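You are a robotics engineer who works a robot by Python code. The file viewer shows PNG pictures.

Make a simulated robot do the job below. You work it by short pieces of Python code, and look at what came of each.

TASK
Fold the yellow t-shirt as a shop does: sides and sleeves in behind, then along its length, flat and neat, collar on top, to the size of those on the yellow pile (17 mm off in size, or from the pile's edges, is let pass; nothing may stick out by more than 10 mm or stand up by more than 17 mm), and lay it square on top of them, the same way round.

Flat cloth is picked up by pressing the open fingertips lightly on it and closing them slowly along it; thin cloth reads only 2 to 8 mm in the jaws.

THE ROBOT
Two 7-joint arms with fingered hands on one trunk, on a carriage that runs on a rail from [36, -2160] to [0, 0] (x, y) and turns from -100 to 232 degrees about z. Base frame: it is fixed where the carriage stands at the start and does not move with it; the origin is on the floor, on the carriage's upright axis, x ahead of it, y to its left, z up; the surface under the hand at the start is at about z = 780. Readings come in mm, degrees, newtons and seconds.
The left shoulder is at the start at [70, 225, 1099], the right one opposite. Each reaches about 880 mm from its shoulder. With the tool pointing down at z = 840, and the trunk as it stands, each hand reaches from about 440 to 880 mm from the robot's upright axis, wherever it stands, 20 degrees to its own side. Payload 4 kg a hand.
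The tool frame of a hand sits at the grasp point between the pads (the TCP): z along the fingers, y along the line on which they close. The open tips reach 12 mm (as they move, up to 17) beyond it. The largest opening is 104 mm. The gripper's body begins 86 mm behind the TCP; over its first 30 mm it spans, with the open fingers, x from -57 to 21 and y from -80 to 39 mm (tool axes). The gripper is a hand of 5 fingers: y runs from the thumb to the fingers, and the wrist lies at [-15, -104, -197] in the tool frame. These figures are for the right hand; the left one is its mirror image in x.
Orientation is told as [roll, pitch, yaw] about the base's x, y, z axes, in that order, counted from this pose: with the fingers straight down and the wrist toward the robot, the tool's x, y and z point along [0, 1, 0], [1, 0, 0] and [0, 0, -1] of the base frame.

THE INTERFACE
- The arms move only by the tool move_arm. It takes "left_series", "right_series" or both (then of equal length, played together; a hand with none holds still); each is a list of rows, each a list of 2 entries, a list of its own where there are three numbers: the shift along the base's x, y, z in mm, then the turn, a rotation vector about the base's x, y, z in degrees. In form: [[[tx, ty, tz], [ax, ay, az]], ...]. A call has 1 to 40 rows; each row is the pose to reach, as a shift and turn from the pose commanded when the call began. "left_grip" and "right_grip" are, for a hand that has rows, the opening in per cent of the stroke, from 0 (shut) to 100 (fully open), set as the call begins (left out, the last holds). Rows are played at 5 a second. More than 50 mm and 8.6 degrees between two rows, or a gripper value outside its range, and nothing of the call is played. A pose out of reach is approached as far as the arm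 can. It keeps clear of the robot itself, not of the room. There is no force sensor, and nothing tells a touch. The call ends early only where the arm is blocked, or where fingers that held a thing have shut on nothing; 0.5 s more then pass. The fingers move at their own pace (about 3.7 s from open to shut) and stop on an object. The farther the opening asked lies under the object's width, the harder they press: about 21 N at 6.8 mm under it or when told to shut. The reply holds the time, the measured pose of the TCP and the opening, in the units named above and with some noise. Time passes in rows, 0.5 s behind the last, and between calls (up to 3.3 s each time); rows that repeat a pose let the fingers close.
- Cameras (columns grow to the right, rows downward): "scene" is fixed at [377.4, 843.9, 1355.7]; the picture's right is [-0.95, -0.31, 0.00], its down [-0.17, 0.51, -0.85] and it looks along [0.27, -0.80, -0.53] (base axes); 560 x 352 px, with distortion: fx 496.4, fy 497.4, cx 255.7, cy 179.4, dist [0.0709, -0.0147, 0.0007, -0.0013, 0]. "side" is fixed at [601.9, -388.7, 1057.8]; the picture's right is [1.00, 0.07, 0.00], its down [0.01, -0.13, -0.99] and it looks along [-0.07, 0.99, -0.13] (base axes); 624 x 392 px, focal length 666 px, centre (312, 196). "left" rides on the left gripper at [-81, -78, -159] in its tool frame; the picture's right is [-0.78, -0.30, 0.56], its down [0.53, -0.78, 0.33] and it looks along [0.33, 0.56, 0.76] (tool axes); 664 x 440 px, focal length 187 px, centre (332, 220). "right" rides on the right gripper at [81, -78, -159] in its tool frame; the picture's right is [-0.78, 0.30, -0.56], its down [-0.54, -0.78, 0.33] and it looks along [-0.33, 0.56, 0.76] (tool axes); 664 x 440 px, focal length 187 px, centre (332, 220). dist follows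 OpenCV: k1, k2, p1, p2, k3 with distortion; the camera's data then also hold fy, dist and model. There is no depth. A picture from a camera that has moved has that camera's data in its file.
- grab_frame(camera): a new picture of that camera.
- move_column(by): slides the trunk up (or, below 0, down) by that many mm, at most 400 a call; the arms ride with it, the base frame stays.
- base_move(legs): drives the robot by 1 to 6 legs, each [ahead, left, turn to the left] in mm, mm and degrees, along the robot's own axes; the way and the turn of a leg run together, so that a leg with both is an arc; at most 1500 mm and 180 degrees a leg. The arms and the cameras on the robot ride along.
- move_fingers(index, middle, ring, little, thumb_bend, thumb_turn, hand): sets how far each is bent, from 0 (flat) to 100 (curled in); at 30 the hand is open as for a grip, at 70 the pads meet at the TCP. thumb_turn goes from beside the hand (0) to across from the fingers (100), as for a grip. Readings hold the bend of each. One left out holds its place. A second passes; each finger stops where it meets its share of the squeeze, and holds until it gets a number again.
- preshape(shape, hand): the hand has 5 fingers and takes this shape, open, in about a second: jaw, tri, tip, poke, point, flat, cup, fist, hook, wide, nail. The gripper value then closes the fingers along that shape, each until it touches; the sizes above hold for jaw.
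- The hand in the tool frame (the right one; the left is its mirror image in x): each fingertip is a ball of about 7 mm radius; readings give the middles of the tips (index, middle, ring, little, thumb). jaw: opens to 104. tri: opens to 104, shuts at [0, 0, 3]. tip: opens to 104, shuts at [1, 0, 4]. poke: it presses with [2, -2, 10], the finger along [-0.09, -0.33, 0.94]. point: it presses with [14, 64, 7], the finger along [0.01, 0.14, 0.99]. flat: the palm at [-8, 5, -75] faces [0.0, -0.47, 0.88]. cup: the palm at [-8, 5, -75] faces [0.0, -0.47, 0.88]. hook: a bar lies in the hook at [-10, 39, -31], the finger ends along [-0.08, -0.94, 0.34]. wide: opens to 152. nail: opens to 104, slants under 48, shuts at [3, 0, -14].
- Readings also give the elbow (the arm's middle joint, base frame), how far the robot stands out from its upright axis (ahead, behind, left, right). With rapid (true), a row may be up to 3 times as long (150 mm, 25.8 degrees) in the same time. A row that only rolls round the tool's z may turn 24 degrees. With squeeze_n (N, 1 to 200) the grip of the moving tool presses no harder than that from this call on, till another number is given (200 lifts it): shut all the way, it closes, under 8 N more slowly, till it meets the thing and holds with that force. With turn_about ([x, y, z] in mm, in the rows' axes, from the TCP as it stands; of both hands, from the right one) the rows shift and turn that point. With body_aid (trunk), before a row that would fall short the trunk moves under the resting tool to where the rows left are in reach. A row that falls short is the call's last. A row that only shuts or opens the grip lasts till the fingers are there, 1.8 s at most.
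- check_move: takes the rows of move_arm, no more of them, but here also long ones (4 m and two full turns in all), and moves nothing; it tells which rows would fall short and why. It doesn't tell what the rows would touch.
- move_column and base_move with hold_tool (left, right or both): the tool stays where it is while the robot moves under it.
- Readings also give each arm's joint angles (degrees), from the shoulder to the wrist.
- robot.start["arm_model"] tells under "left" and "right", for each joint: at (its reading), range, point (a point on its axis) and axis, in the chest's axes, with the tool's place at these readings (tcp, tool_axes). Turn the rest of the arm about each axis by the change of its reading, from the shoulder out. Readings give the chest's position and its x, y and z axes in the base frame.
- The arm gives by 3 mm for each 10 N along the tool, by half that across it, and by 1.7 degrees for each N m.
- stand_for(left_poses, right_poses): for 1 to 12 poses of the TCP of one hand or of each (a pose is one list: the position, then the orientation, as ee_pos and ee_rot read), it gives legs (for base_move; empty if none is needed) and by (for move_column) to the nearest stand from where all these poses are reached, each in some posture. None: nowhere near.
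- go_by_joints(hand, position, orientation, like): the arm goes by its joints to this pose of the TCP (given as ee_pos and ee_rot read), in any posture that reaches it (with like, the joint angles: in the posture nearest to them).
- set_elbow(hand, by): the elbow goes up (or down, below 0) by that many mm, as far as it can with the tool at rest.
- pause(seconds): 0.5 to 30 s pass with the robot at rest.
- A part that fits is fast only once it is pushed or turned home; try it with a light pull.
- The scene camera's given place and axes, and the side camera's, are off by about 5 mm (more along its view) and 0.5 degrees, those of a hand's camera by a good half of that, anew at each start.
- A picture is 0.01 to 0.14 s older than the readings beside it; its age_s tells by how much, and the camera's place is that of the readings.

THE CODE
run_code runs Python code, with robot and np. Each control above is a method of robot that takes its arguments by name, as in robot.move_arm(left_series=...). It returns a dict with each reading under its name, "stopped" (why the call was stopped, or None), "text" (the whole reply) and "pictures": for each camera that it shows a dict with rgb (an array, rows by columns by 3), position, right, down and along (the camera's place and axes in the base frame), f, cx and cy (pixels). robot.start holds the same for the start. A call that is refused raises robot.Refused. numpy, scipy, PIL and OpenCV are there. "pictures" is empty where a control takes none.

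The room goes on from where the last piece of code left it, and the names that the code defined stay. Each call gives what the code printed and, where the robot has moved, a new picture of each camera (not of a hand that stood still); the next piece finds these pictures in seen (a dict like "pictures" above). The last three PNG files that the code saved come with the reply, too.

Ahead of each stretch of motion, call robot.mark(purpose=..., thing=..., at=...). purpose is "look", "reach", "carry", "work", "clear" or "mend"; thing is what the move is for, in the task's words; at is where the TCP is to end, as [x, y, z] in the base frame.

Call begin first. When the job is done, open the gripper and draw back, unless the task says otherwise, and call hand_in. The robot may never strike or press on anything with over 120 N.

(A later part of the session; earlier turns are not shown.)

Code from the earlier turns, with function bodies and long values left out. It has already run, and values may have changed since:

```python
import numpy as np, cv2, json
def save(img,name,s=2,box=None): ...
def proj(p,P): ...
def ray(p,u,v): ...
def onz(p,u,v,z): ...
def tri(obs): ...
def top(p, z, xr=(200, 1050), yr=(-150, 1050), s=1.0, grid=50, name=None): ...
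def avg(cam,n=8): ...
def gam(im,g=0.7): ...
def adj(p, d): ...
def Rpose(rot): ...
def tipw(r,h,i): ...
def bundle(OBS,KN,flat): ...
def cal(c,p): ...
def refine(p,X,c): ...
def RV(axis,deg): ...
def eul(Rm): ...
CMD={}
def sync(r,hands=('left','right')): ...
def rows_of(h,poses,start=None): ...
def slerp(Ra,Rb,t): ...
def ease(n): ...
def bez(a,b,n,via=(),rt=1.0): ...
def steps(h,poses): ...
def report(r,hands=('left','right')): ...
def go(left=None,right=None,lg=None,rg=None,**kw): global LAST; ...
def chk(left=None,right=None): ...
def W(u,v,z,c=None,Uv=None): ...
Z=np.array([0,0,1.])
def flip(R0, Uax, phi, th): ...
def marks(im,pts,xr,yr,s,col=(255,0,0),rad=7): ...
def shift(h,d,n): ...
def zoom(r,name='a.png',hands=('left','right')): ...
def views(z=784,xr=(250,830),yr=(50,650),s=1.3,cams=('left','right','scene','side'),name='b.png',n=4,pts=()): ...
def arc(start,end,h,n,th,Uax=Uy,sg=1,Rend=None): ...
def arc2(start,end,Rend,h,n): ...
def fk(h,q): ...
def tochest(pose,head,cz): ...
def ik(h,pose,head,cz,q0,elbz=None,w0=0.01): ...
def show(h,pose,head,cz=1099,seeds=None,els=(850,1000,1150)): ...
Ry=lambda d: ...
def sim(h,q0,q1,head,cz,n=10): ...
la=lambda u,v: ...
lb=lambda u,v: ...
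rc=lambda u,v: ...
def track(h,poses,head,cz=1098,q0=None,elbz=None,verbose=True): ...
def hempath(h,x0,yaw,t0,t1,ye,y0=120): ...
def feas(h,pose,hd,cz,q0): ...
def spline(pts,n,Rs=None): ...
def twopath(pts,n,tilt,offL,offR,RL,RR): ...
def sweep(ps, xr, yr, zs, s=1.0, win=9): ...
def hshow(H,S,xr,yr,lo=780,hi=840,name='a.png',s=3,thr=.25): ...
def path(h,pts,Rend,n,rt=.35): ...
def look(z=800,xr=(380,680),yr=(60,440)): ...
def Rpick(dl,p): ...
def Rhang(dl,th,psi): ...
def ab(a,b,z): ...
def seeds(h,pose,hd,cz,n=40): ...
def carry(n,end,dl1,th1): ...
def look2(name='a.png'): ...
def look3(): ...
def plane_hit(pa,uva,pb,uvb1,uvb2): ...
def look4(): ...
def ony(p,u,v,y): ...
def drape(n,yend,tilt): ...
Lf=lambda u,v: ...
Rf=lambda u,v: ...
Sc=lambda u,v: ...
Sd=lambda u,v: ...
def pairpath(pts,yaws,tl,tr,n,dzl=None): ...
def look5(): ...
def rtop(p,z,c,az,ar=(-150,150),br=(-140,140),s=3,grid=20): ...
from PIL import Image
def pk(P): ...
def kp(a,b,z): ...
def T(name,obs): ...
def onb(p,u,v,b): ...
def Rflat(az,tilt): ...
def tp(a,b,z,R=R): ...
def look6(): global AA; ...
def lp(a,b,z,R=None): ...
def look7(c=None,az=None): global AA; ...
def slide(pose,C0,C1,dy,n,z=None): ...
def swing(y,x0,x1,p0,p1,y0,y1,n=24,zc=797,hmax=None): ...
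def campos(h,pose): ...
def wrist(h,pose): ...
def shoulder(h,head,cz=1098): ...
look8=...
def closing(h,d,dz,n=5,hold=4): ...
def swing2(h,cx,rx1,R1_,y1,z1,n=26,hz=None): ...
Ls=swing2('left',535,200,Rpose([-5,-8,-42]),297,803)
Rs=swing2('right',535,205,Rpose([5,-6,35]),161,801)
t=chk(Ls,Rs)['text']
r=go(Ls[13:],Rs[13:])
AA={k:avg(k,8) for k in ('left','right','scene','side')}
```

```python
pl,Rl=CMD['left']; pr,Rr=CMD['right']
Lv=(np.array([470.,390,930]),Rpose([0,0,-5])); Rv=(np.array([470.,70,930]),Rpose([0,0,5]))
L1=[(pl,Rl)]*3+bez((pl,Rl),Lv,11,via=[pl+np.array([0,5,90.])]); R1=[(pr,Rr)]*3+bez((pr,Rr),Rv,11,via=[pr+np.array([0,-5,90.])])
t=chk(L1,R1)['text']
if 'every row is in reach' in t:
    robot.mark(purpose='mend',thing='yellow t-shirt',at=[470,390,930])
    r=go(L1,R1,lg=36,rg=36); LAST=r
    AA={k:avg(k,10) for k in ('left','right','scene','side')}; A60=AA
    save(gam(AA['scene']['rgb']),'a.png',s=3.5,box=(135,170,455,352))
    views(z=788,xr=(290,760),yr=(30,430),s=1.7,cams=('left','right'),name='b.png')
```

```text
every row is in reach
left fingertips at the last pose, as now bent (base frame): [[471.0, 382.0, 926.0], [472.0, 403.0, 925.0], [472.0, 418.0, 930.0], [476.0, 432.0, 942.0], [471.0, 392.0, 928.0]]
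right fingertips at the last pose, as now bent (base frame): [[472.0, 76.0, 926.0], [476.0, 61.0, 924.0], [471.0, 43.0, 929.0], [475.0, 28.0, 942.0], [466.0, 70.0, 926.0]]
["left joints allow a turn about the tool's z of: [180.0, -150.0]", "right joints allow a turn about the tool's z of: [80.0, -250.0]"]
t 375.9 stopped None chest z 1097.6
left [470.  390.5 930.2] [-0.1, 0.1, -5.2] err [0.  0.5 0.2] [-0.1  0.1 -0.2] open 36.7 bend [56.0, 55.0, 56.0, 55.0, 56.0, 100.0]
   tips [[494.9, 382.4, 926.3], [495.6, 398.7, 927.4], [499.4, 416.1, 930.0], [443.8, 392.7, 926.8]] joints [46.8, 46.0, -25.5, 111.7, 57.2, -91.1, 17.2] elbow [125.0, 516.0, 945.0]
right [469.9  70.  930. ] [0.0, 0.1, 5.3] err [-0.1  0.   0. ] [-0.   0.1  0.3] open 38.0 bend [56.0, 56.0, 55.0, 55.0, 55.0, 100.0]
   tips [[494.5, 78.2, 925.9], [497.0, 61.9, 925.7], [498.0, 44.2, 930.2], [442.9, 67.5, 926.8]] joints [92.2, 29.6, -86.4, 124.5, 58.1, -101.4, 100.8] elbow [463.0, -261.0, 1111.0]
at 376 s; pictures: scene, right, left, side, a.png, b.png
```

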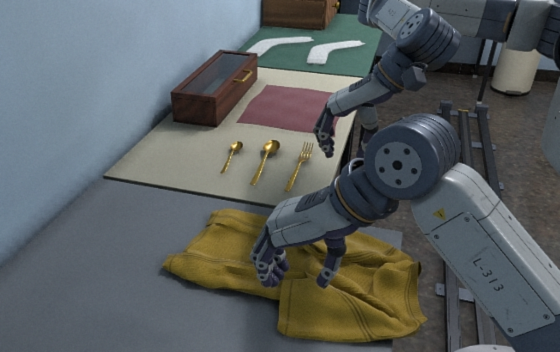

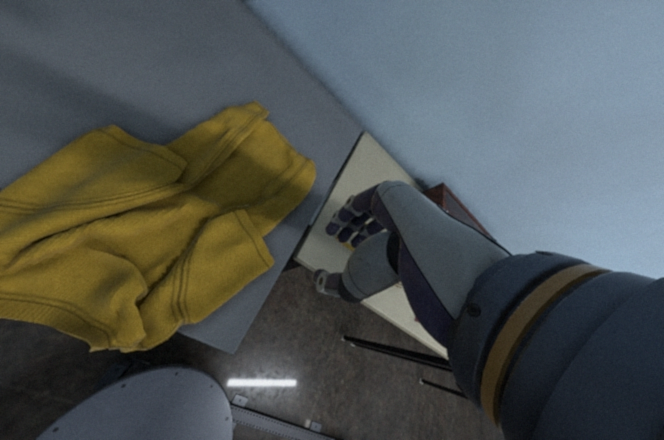

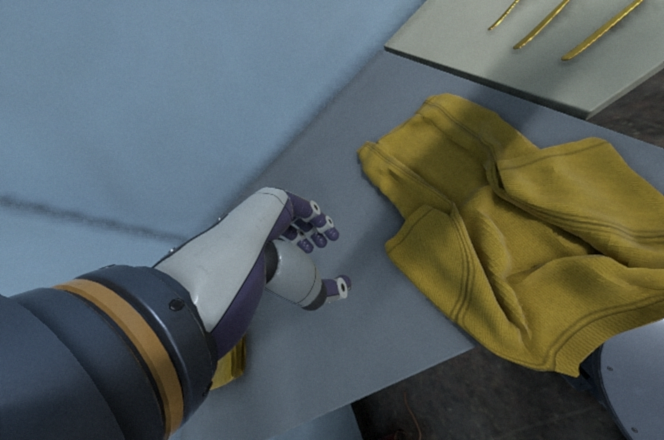

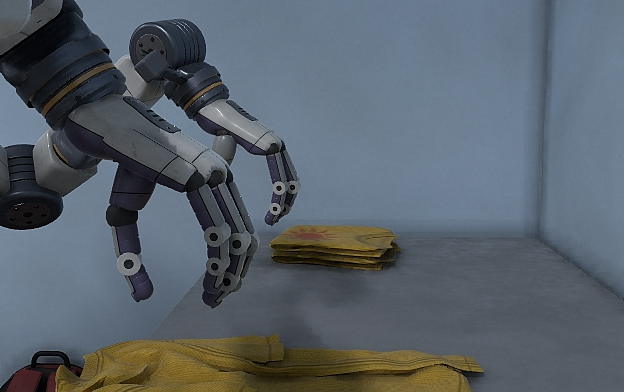

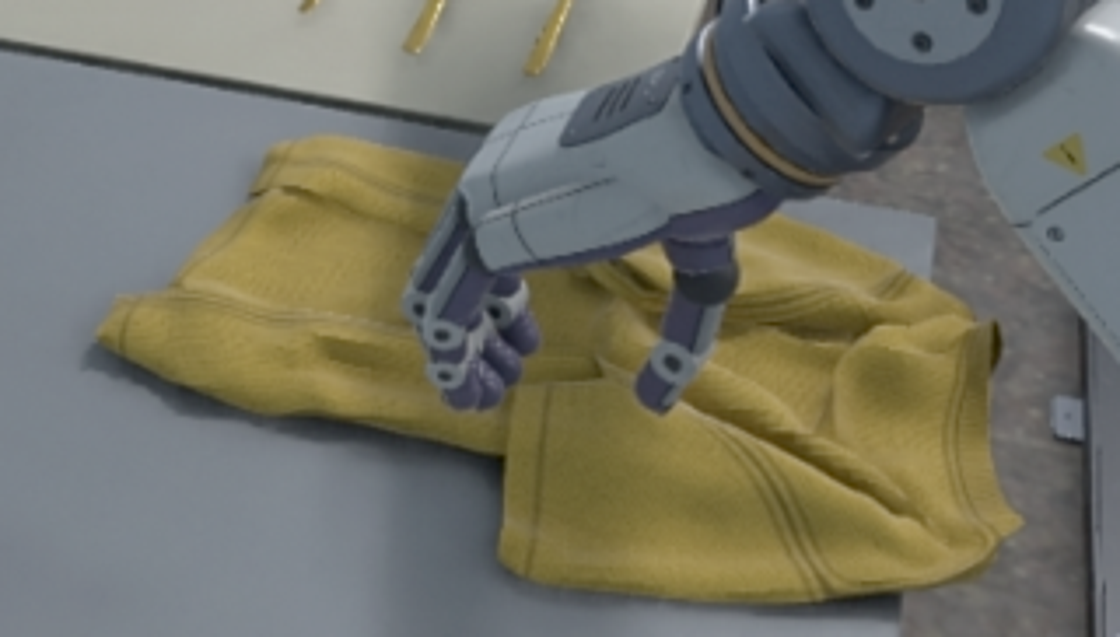

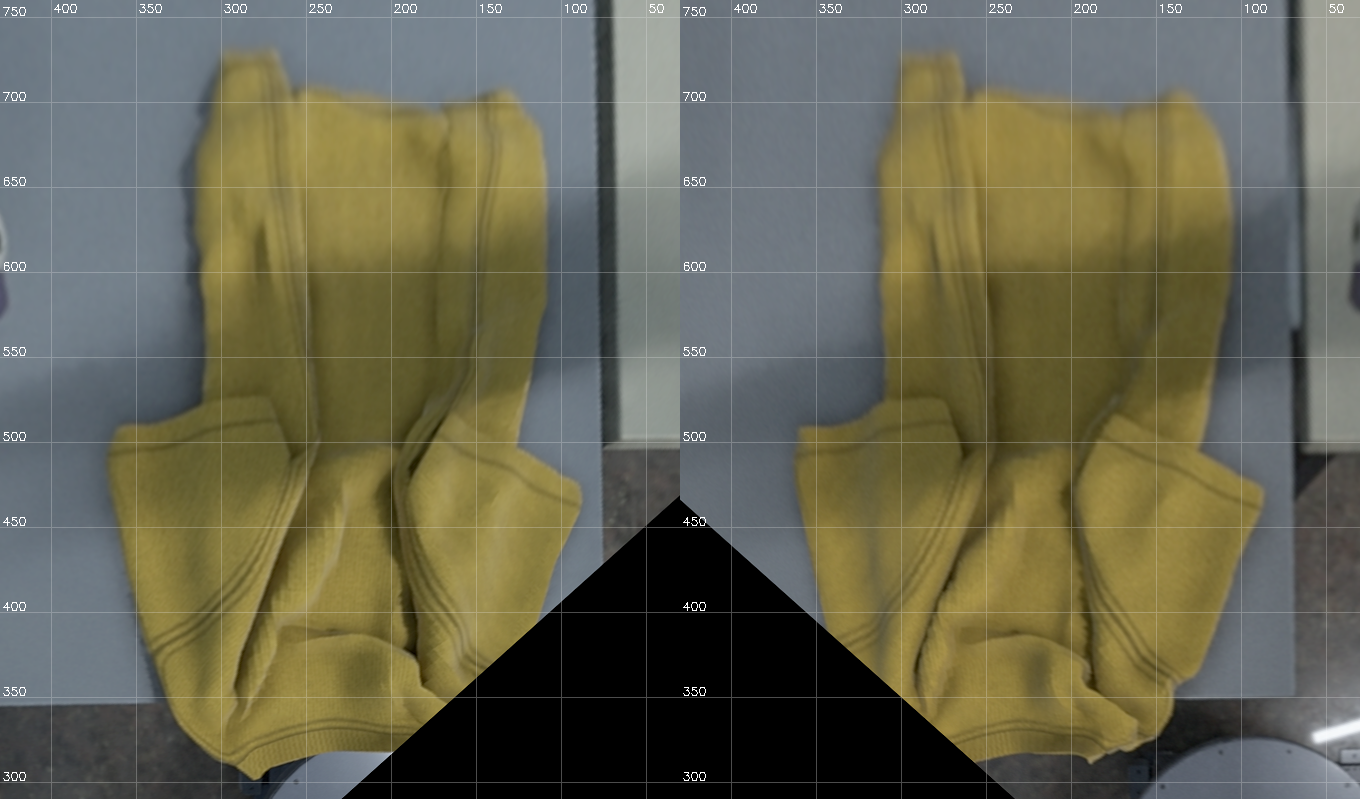

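```python
xr=(290,750); yr=(70,390)
H,S=sweep([A60['left'],A60['right']],xr,yr,np.arange(770,825,1.0),s=1.0,win=13)
hshow(H,S,xr,yr,lo=780,hi=815,name='a.png',s=2.3)
save(gam(A60['side']['rgb']),'b.png',s=3,box=(40,320,500,392))
im=np.concatenate([gam(A60['left']['rgb'])[85:385,345:664],gam(A60['right']['rgb'])[85:385,0:330]],1)
save(im,'c.png',s=2.4)
```

```text
at 376 s; pictures: a.png, b.png, c.png
```

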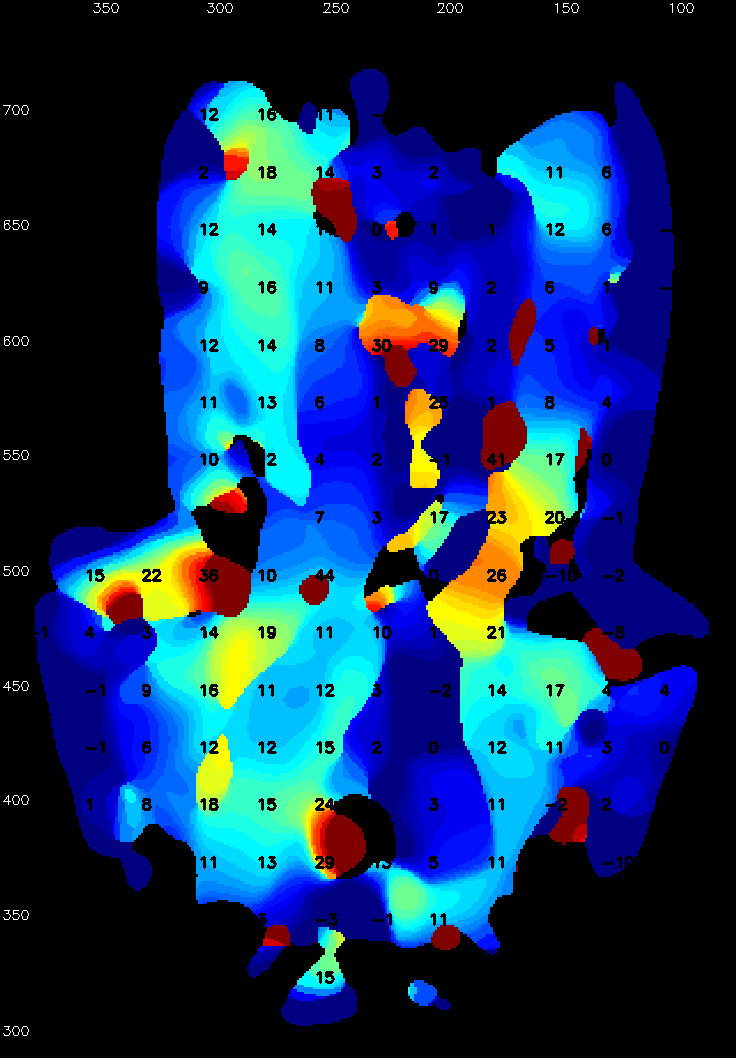

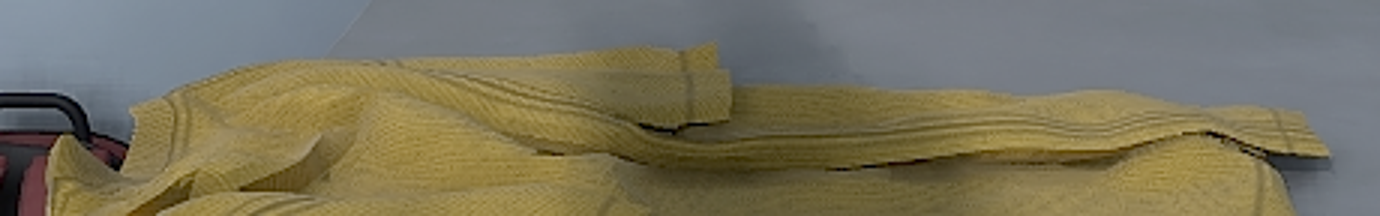

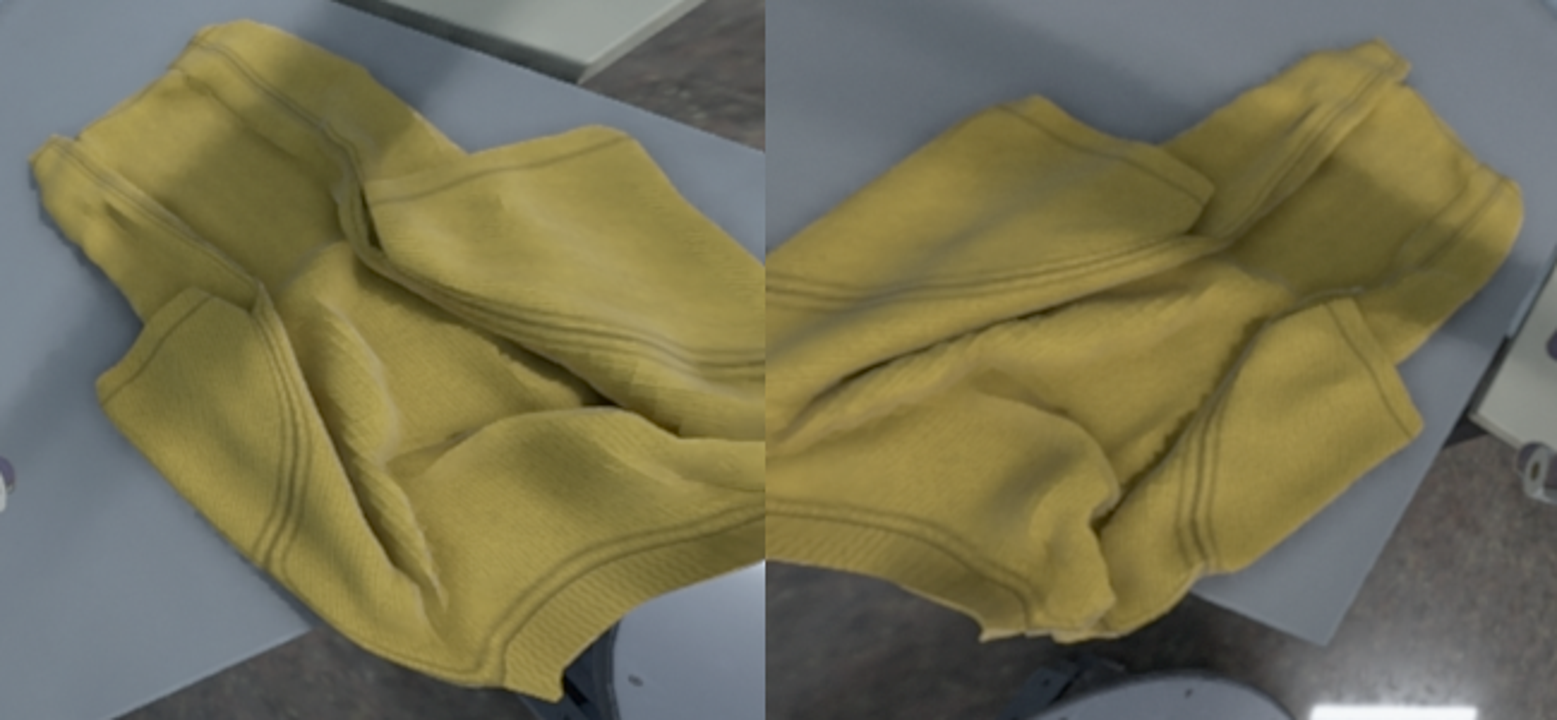

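```python
Rd=Rpose([3,5,10]); mt_=np.array([-11,59,4.])
def tq(x,y,z,R=Rd): return (np.array([x,y,z])-R@mt_,R)
R1=bez(CMD['right'],tq(676,210,812),12,via=[np.array([600.,190,890])])+[tq(678,210,802),tq(680,210,795),tq(682,210,790.5),tq(683,210,788.5)]
Rd2=Rpose([3,2,14])
R2=[tq(683+66*s,210+8*s,788.5,slerp(Rd,Rd2,s)) for s in 0.5-0.5*np.cos(np.pi*np.arange(1,11)/10)]
t=chk(None,R1+R2)['text']
if 'every row is in reach' in t:
    robot.mark(purpose='mend',thing='yellow t-shirt',at=list(np.round(R2[-1][0])))
    r=go(None,R1,rg=100); LAST=r
    print(r['right_fingertips'])
    AA={k:avg(k,8) for k in ('left','right','scene','side')}
    save(gam(AA['scene']['rgb']),'a.png',s=3.5,box=(115,170,435,352))
    save(gam(AA['side']['rgb']),'b.png',s=3,box=(240,290,600,392))
```

```text
every row is in reach
right fingertips at the last pose, as now bent (base frame): [[712.0, 226.0, 791.0], [717.0, 210.0, 790.0], [721.0, 193.0, 793.0], [728.0, 179.0, 805.0], [663.0, 208.0, 793.0]]
["right joints allow a turn about the tool's z of: [60.0, -100.0]"]
t 379.5 stopped None chest z 1097.9
right [623.7 210.7 798.7] [3.0, 4.7, 10.0] err [0.1 0.2 0.5] [ 0.1 -0.3 -0. ] open 96.5 bend [31.0, 30.0, 30.0, 32.0, 35.0, 97.0]
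   tips [[677.6, 226.6, 790.6], [683.4, 210.2, 789.6], [687.5, 193.6, 791.0], [565.9, 200.1, 802.0]] joints [80.5, 8.3, -92.2, 70.5, 51.7, -70.8, 76.5] elbow [458.0, -136.0, 1041.0]
[[6.1, 56.3, 3.8], [-11.1, 59.2, 3.7], [-28.0, 60.3, 1.3], [-42.7, 55.7, -18.1], [-0.5, -58.8, 1.5]]
at 384 s; pictures: scene, right, side, a.png, b.png
```

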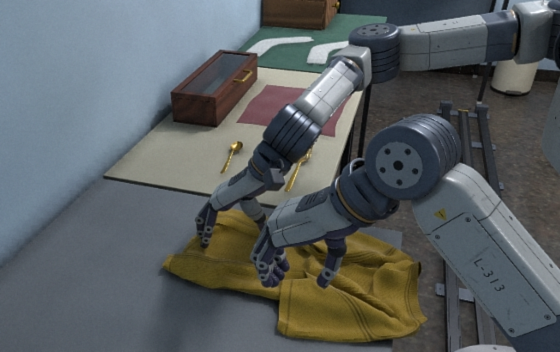

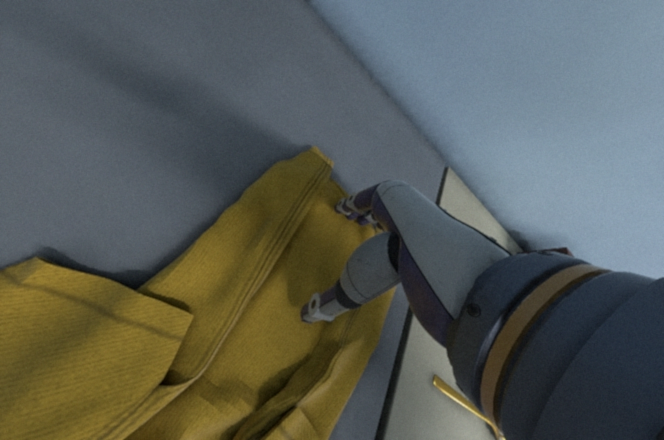

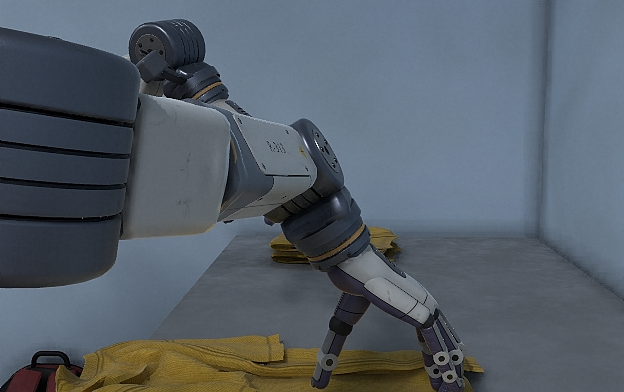

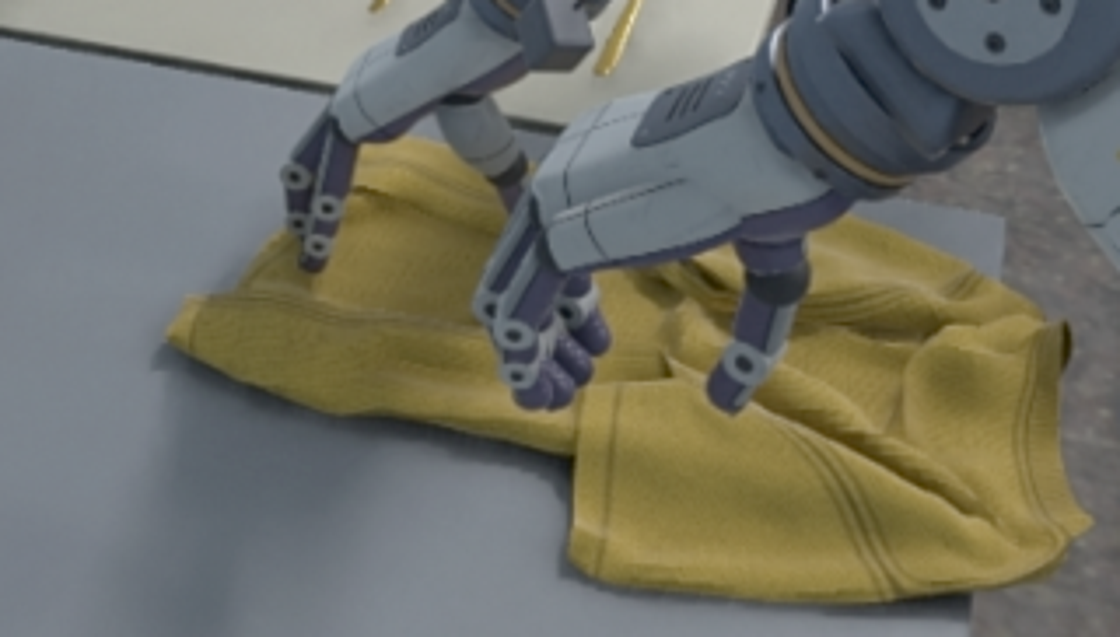

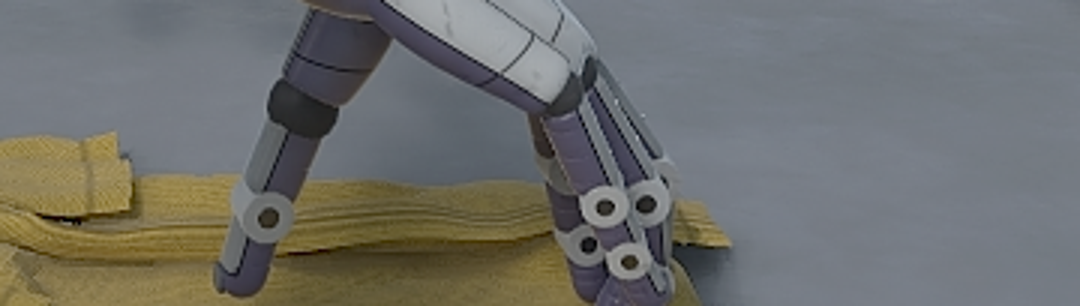

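```python
R2=[(p-Z*0.7,R) for p,R in R2]
r=go(None,R2); LAST=r
AA={k:avg(k,8) for k in ('left','right','scene','side')}
save(gam(AA['scene']['rgb']),'a.png',s=3.5,box=(95,170,415,352))
save(gam(AA['side']['rgb']),'b.png',s=3,box=(240,290,600,392))
views(z=788,xr=(310,820),yr=(30,430),s=1.7,cams=('left','right'),name='c.png')
```

```text
["right joints allow a turn about the tool's z of: [40.0, -70.0]"]
t 389.0 stopped None chest z 1097.9
right [688.8 214.4 795.5] [3.1, 2.0, 14.0] err [-0.5  0.2  1.1] [ 0.1  0.  -0. ] open 96.6 bend [31.0, 30.0, 30.0, 31.0, 35.0, 97.0]
   tips [[742.1, 234.6, 790.6], [748.7, 218.1, 789.1], [753.9, 201.9, 790.6], [631.8, 199.8, 796.0]] joints [79.5, 4.6, -90.2, 54.3, 53.2, -61.1, 62.1] elbow [453.0, -115.0, 1036.0]
at 395 s; pictures: scene, right, side, a.png, b.png, c.png
```

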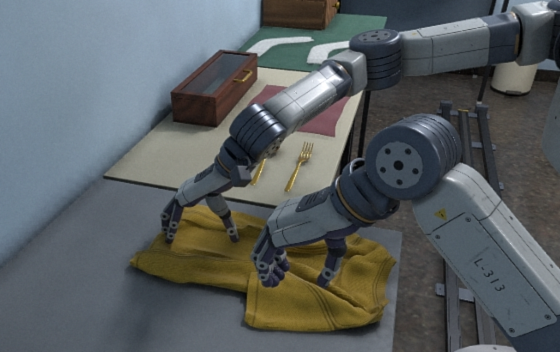

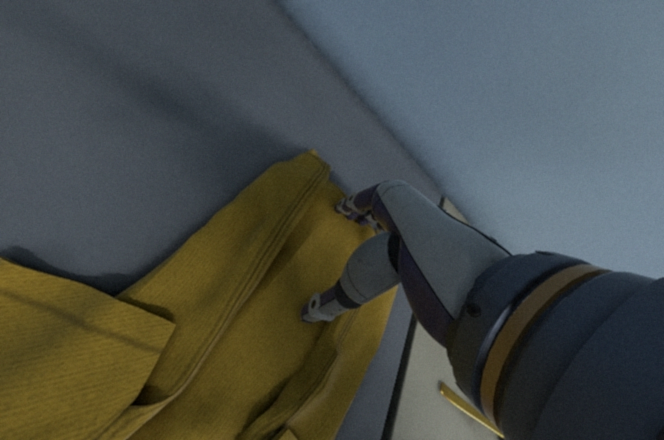

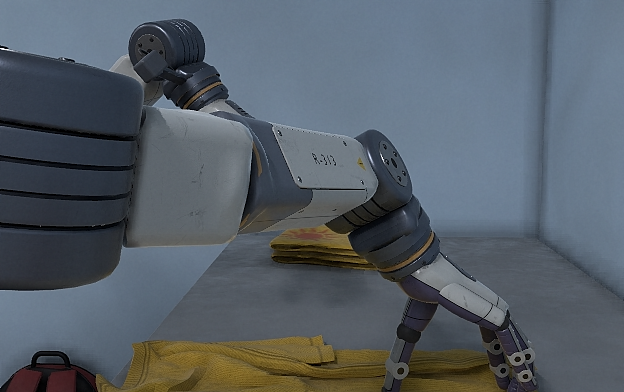

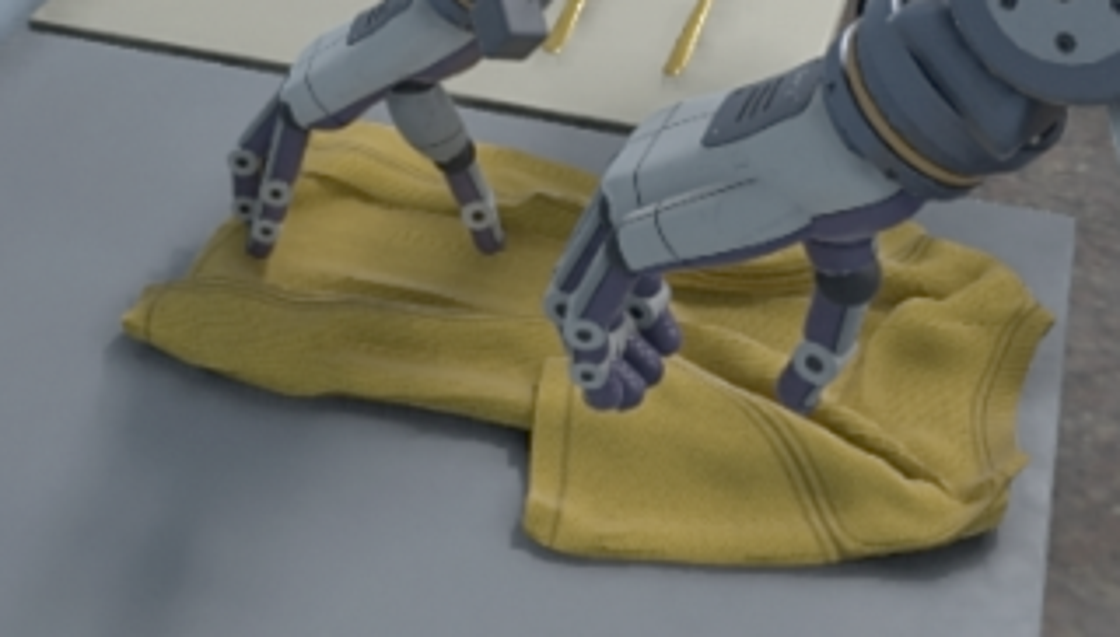

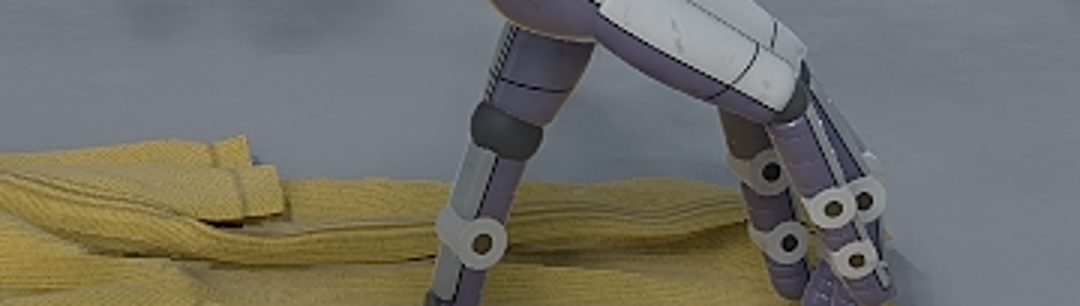

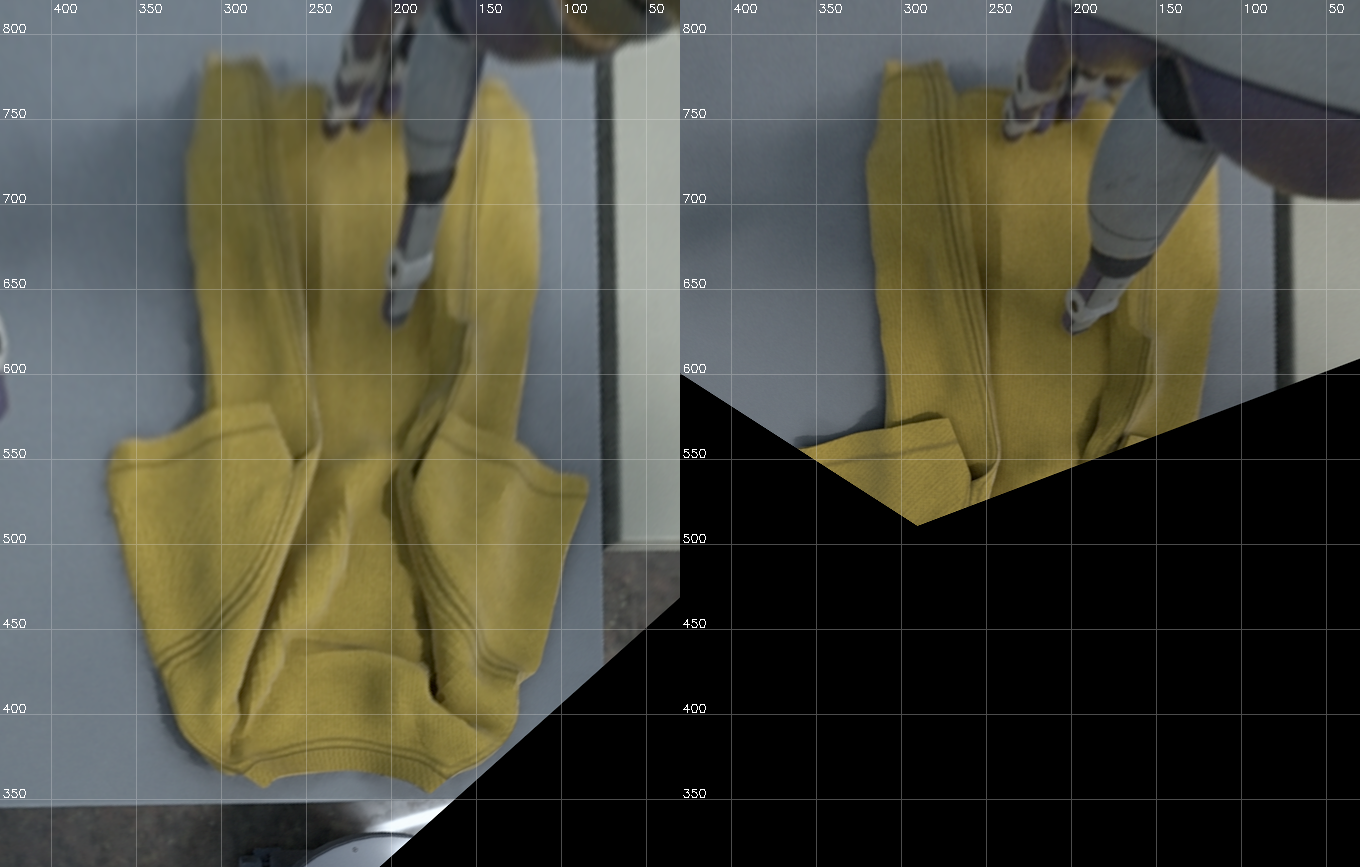

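```python
Rc=Rpose([0,0,-85])
Lq=(np.array([390.,226,812]),Rc)
L1=bez(CMD['left'],Lq,13,via=[np.array([400.,250,890])],rt=0.85)+[(np.array([390.,226,z]),Rc) for z in (804,798,795,794)]
L2=[(np.array([390.-28*s,226,794]),Rc) for s in 0.5-0.5*np.cos(np.pi*np.arange(1,7)/6)]
t=chk(L1+L2,None)['text']
if 'every row is in reach' in t:
    robot.mark(purpose='mend',thing='yellow t-shirt',at=list(np.round(L2[-1][0])))
    r=go(L1+L2,None,lg=62); LAST=r
    AA={k:avg(k,6) for k in ('left','right','scene','side')}
    save(gam(AA['scene']['rgb']),'a.png',s=3.5,box=(115,170,435,352))
    save(gam(AA['side']['rgb']),'b.png',s=3,box=(40,290,400,392))
```

```text
every row is in reach
left fingertips at the last pose, as now bent (base frame): [[358.0, 201.0, 790.0], [375.0, 201.0, 790.0], [392.0, 203.0, 794.0], [407.0, 201.0, 806.0], [360.0, 253.0, 791.0]]
Traceback (most recent call last):
  File "code152", line 8, in <module>
    r=go(L1+L2,None,lg=62); LAST=r
  File "code9", line 40, in go
    r=robot.move_arm(**a); LAST=r
Refused: row 6 steps farther than a row can; nothing moved
at 398 s; pictures: scene, side
```

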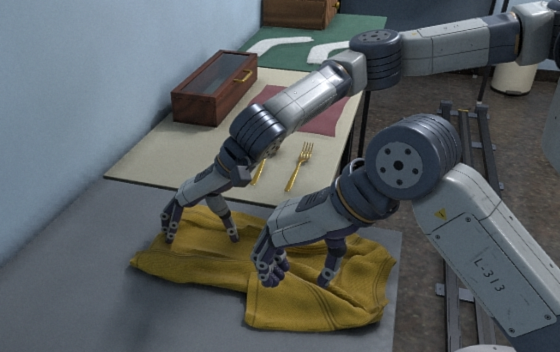

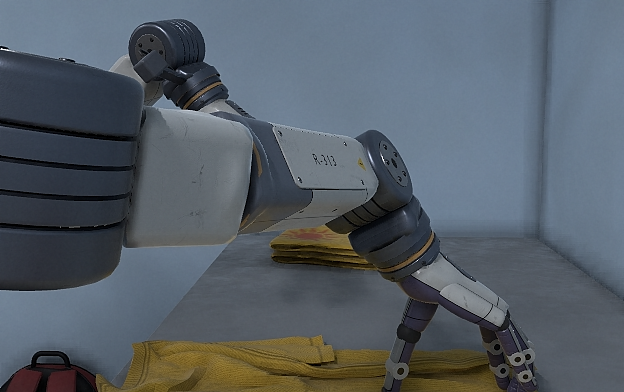

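```python
L1=bez(CMD['left'],Lq,16,via=[np.array([400.,250,890])],rt=0.95)+[(np.array([390.,226,z]),Rc) for z in (804,798,795,794)]
r=go(L1+L2,None,lg=62); LAST=r
AA={k:avg(k,4) for k in ('left','right','scene','side')}
save(gam(AA['scene']['rgb']),'a.png',s=3.5,box=(115,170,435,352))
save(gam(AA['side']['rgb']),'b.png',s=3,box=(40,290,400,392))
```

```text
["left joints allow a turn about the tool's z of: [160.0, -110.0]"]
t 405.5 stopped None chest z 1097.9
left [362.  226.  794.4] [0.0, 0.0, -85.0] err [0.  0.  0.4] [0. 0. 0.] open 64.7 bend [45.0, 45.0, 46.0, 45.0, 45.0, 100.0]
   tips [[359.6, 185.1, 791.0], [376.3, 187.2, 790.2], [392.7, 189.2, 793.8], [358.2, 266.5, 791.4]] joints [34.0, 40.6, -38.2, 115.0, 84.0, -86.7, -47.2] elbow [106.0, 483.0, 886.0]
at 408 s; pictures: scene, left, side, a.png, b.png
```

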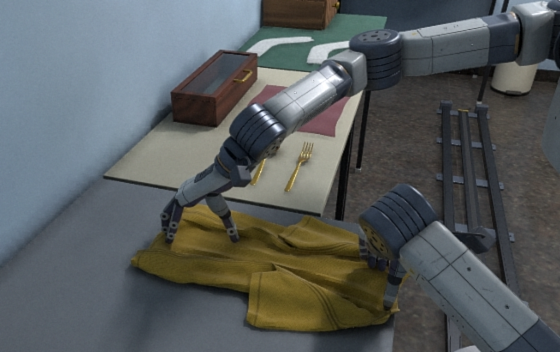

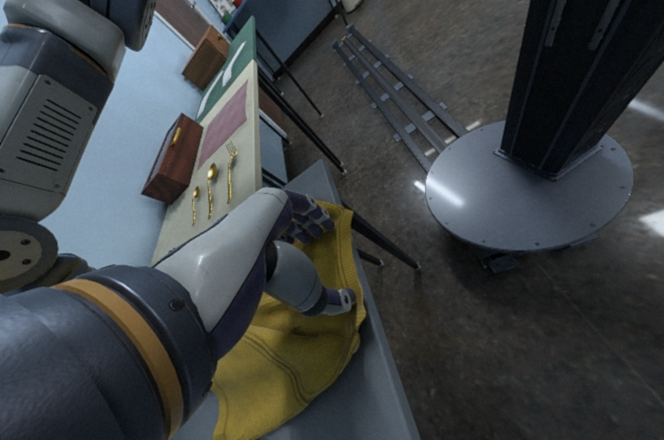

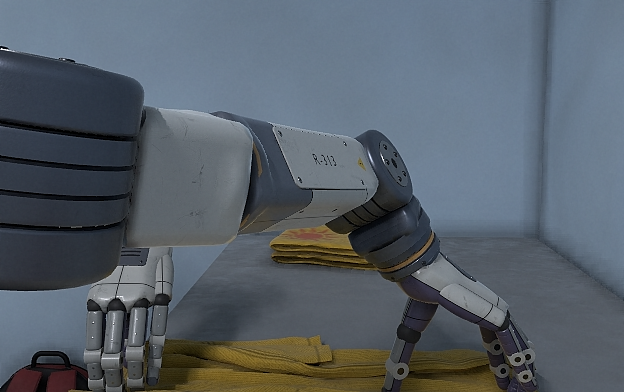

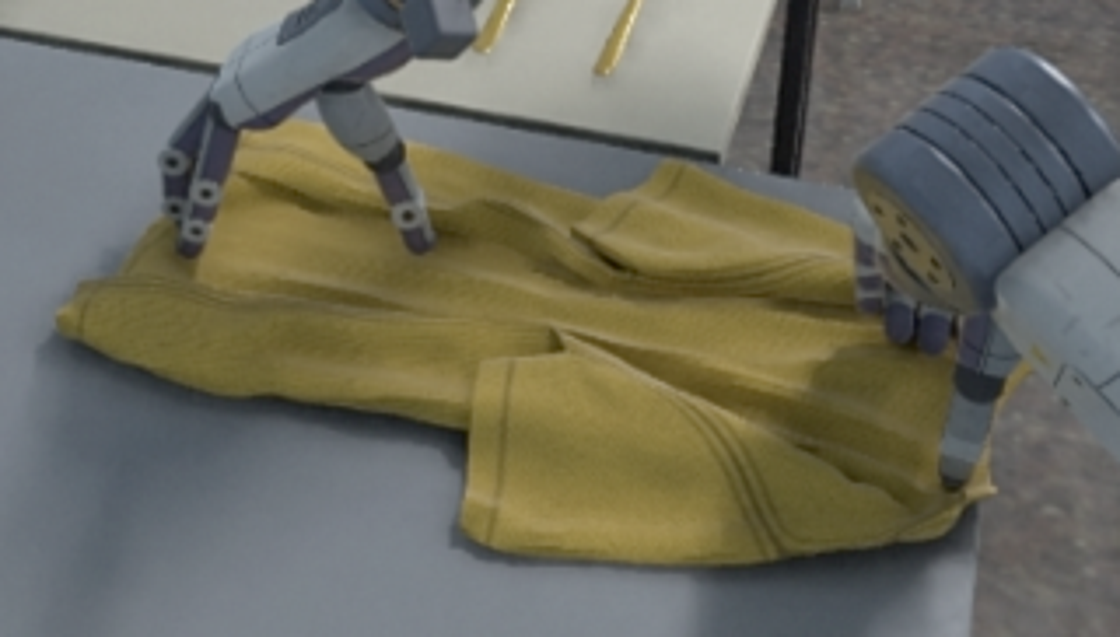

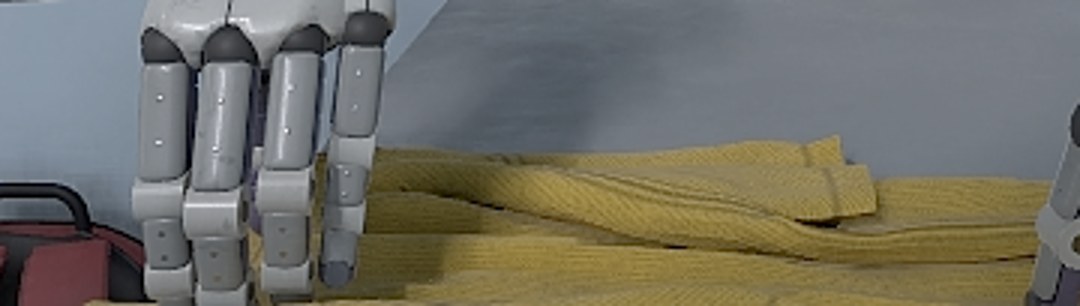

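```python
pl,Rl=CMD['left']; pr,Rr=CMD['right']
Lv=(np.array([535.,372,860]),Rpose([0,-25,-72])); Rv=(np.array([640.,60,930]),Rpose([0,0,25]))
L1=bez((pl,Rl),Lv,12,via=[pl+np.array([10,5,90.]),np.array([480.,340,900])]); R1=bez((pr,Rr),Rv,12,via=[pr+np.array([0,0,80.])])
t=chk(L1,R1)['text']
if 'every row is in reach' in t:
    robot.mark(purpose='reach',thing='yellow t-shirt, left sleeve',at=[535,355,797])
    r=go(L1,R1,lg=42); LAST=r
    AA={k:avg(k,5) for k in ('left','right','scene','side')}; A61=AA
    save(gam(AA['scene']['rgb']),'a.png',s=3.5,box=(115,170,435,352))
    def vw(z=788,xr=(310,820),yr=(30,430),s=1.7,cams=('left','right'),name='c.png'):
        ims=[np.asarray(top(dict(AA[c],rgb=gam(AA[c]['rgb'])),z,xr,yr,s)) for c in cams]
        Image.fromarray(np.concatenate(ims,1).astype(np.uint8)).save(name)
    vw(cams=('left','right','scene'),s=1.3)
```

```text
every row is in reach
left fingertips at the last pose, as now bent (base frame): [[541.0, 335.0, 873.0], [557.0, 340.0, 873.0], [572.0, 347.0, 877.0], [585.0, 354.0, 889.0], [524.0, 405.0, 840.0]]
right fingertips at the last pose, as now bent (base frame): [[689.0, 90.0, 927.0], [698.0, 75.0, 926.0], [706.0, 60.0, 929.0], [709.0, 45.0, 948.0], [586.0, 35.0, 929.0]]
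STOPPED clock: 411.5
left_ee_pos: [390.0, 250.0, 851.7]
left_ee_rot: [0.5, -6.9, -81.6]
left_opening: 42.8
left_shape: jaw
left_bend: [53.0, 53.0, 53.0, 53.0, 54.0, 100.0]
left_fingertips: [[-5.6, 29.7, 4.1], [10.8, 28.6, 3.5], [28.1, 28.8, -0.1], [42.2, 30.6, -12.3], [0.4, -29.5, 3.3]]
left_joint angles: [37.8, 41.6, -31.4, 110.8, 93.3, -87.7, -47.8]
left_elbow: [116.0, 492.0, 903.0]
right_ee_pos: [685.6, 202.1, 835.9]
right_ee_rot: [2.2, 1.5, 16.9]
right_opening: 96.6
right_shape: jaw
right_bend: [31.0, 30.0, 30.0, 31.0, 35.0, 97.0]
right_fingertips: [[6.5, 56.7, 3.3], [-11.1, 59.2, 3.7], [-28.0, 60.3, 1.3], [-42.9, 56.8, -17.3], [-0.5, -58.8, 1.5]]
right_joint angles: [83.5, 8.6, -90.1, 61.2, 55.8, -63.8, 60.1]
right_elbow: [461.0, -138.0, 1060.0]
left joints allow a turn about the tool's z of: [150.0, -180.0]
right joints allow a turn about the tool's z of: [50.0, -70.0]
trunk travel left (down, up): [-593.0, 347.0]
robot x, y, heading: [1.1, -1.4, 15.7]
stands out: [790.0, 720.0, 520.0, 2340.0]
chest position: [0.3, -0.0, 1098.3]
chest axes: [[0.9632, 0.2689, -0.0002], [-0.2689, 0.9632, 0.0], [0.0002, 0.0, 1.0]]
stopped in row 4 (left hand): the held thing left the tool; the commanded pose is now the measured one
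t 411.5 stopped stopped in row 4 (left hand): the held thing left the tool; the commanded pose is now the measured one chest z 1098.3
left [390.  250.  851.7] [0.5, -6.9, -81.6] err [-145.  -122.    -8.3] [17.8  3.7 -9.4] open 42.8 bend [53.0, 53.0, 53.0, 53.0, 54.0, 100.0]
   tips [[388.9, 219.5, 851.1], [404.9, 223.1, 851.8], [422.0, 225.9, 855.5], [386.2, 278.6, 844.9]] joints [37.8, 41.6, -31.4, 110.8, 93.3, -87.7, -47.8] elbow [116.0, 492.0, 903.0]
right [685.6 202.1 835.9] [2.2, 1.5, 16.9] err [ 45.6 142.1 -94.1] [ 1.5  2.2 -8.1] open 96.6 bend [31.0, 30.0, 30.0, 31.0, 35.0, 97.0]
   tips [[737.8, 224.9, 831.4], [745.3, 208.8, 830.2], [751.3, 192.9, 831.9], [629.4, 184.6, 835.9]] joints [83.5, 8.6, -90.1, 61.2, 55.8, -63.8, 60.1] elbow [461.0, -138.0, 1060.0]
at 415 s; pictures: scene, right, left, side, a.png, c.png
```

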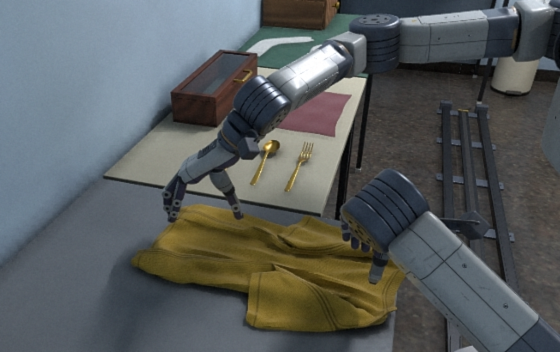

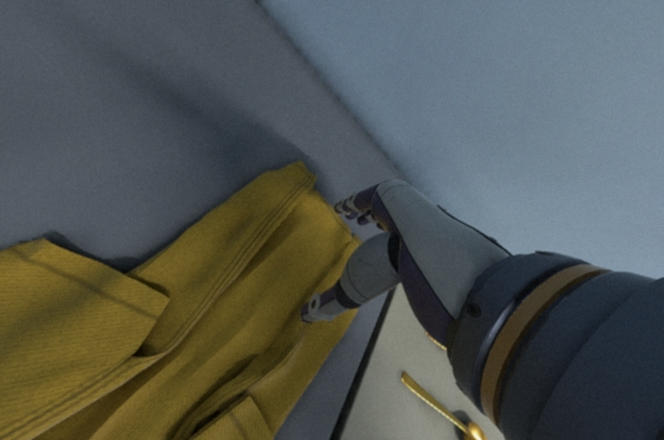

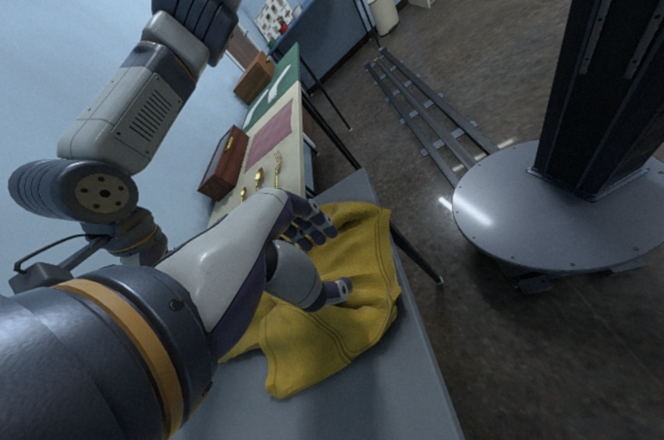

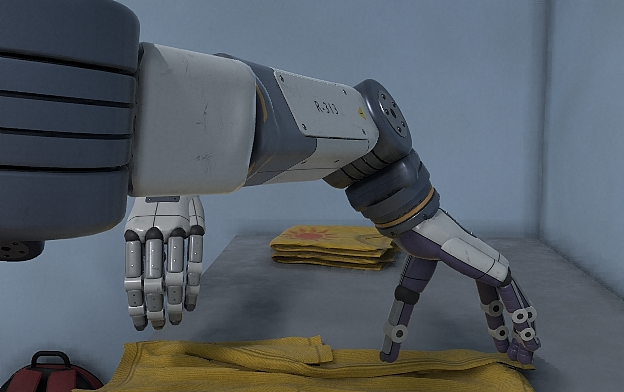

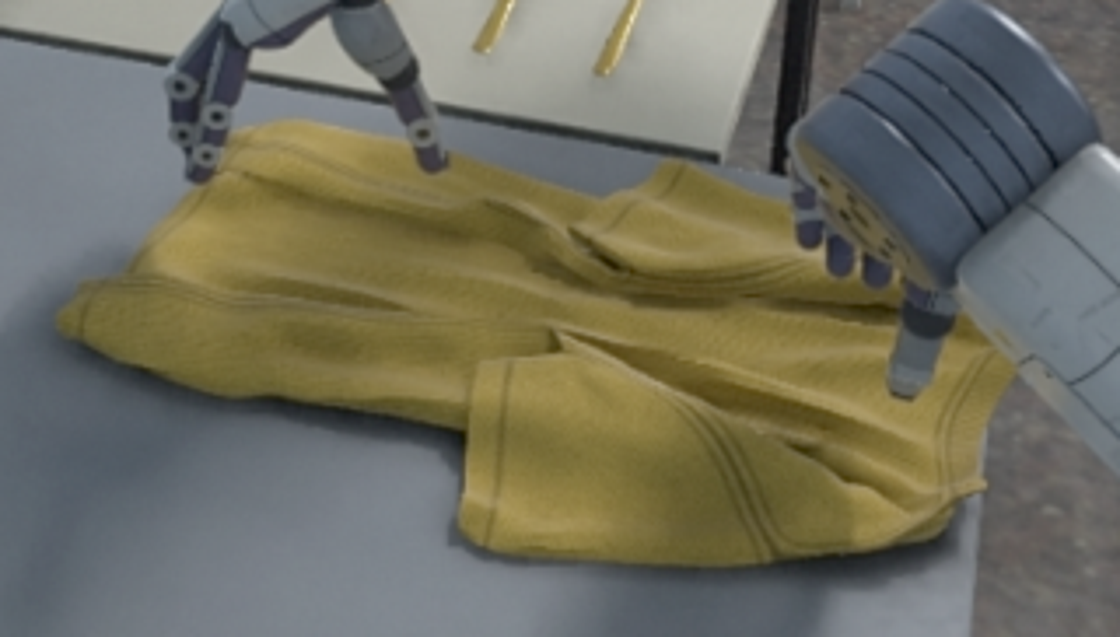

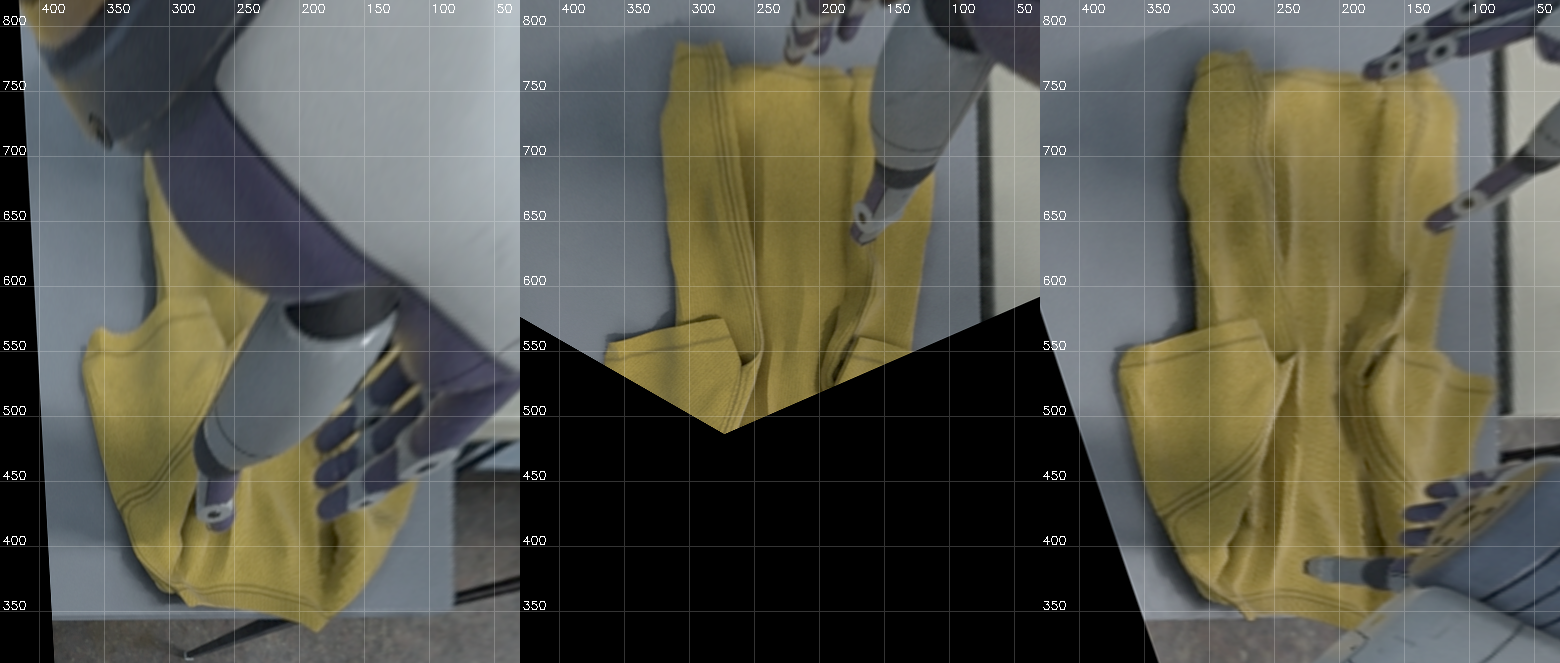

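```python
sync(r)
L1=bez(CMD['left'],Lv,9,via=[np.array([470.,330,895])]); R1=bez(CMD['right'],Rv,9,via=[np.array([670.,160,900])])
t=chk(L1,R1)['text']
if 'every row is in reach' in t:
    r=go(L1,R1,rg=42); LAST=r
    AA={k:avg(k,5) for k in ('left','right','scene','side')}; A61=AA
    save(gam(AA['scene']['rgb']),'a.png',s=3.5,box=(115,170,435,352))
    vw(cams=('left','right','scene'),s=1.3)
```

```text
every row is in reach
left fingertips at the last pose, as now bent (base frame): [[537.0, 343.0, 869.0], [554.0, 349.0, 869.0], [569.0, 355.0, 872.0], [582.0, 363.0, 884.0], [527.0, 396.0, 845.0]]
right fingertips at the last pose, as now bent (base frame): [[689.0, 89.0, 927.0], [698.0, 75.0, 926.0], [706.0, 60.0, 929.0], [709.0, 45.0, 948.0], [586.0, 35.0, 929.0]]
["left joints allow a turn about the tool's z of: [90.0, -240.0]", "right joints allow a turn about the tool's z of: [140.0, -130.0]"]
t 419.1 stopped None chest z 1098.5
left [534.5 371.9 860.1] [0.1, -25.1, -72.1] err [-0.5 -0.1  0.1] [-0.1 -0.1 -0.1] open 43.0 bend [53.0, 53.0, 53.0, 53.0, 54.0, 100.0]
   tips [[538.0, 342.9, 869.0], [553.2, 349.2, 869.1], [569.2, 355.8, 872.5], [527.1, 396.1, 844.6]] joints [51.1, 32.3, -24.7, 61.9, 102.2, -91.6, -74.6] elbow [190.0, 468.0, 929.0]
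right [639.2  60.3 930.4] [0.2, -0.1, 24.7] err [-0.8  0.3  0.4] [ 0.2 -0.  -0.3] open 43.4 bend [53.0, 54.0, 53.0, 53.0, 52.0, 100.0]
   tips [[663.4, 77.3, 926.8], [669.1, 61.3, 926.0], [678.7, 47.4, 930.9], [610.9, 47.9, 926.9]] joints [90.7, 36.8, -86.1, 96.7, 61.6, -71.2, 54.9] elbow [452.0, -302.0, 1103.0]
at 419 s; pictures: scene, right, left, side, a.png, c.png
```

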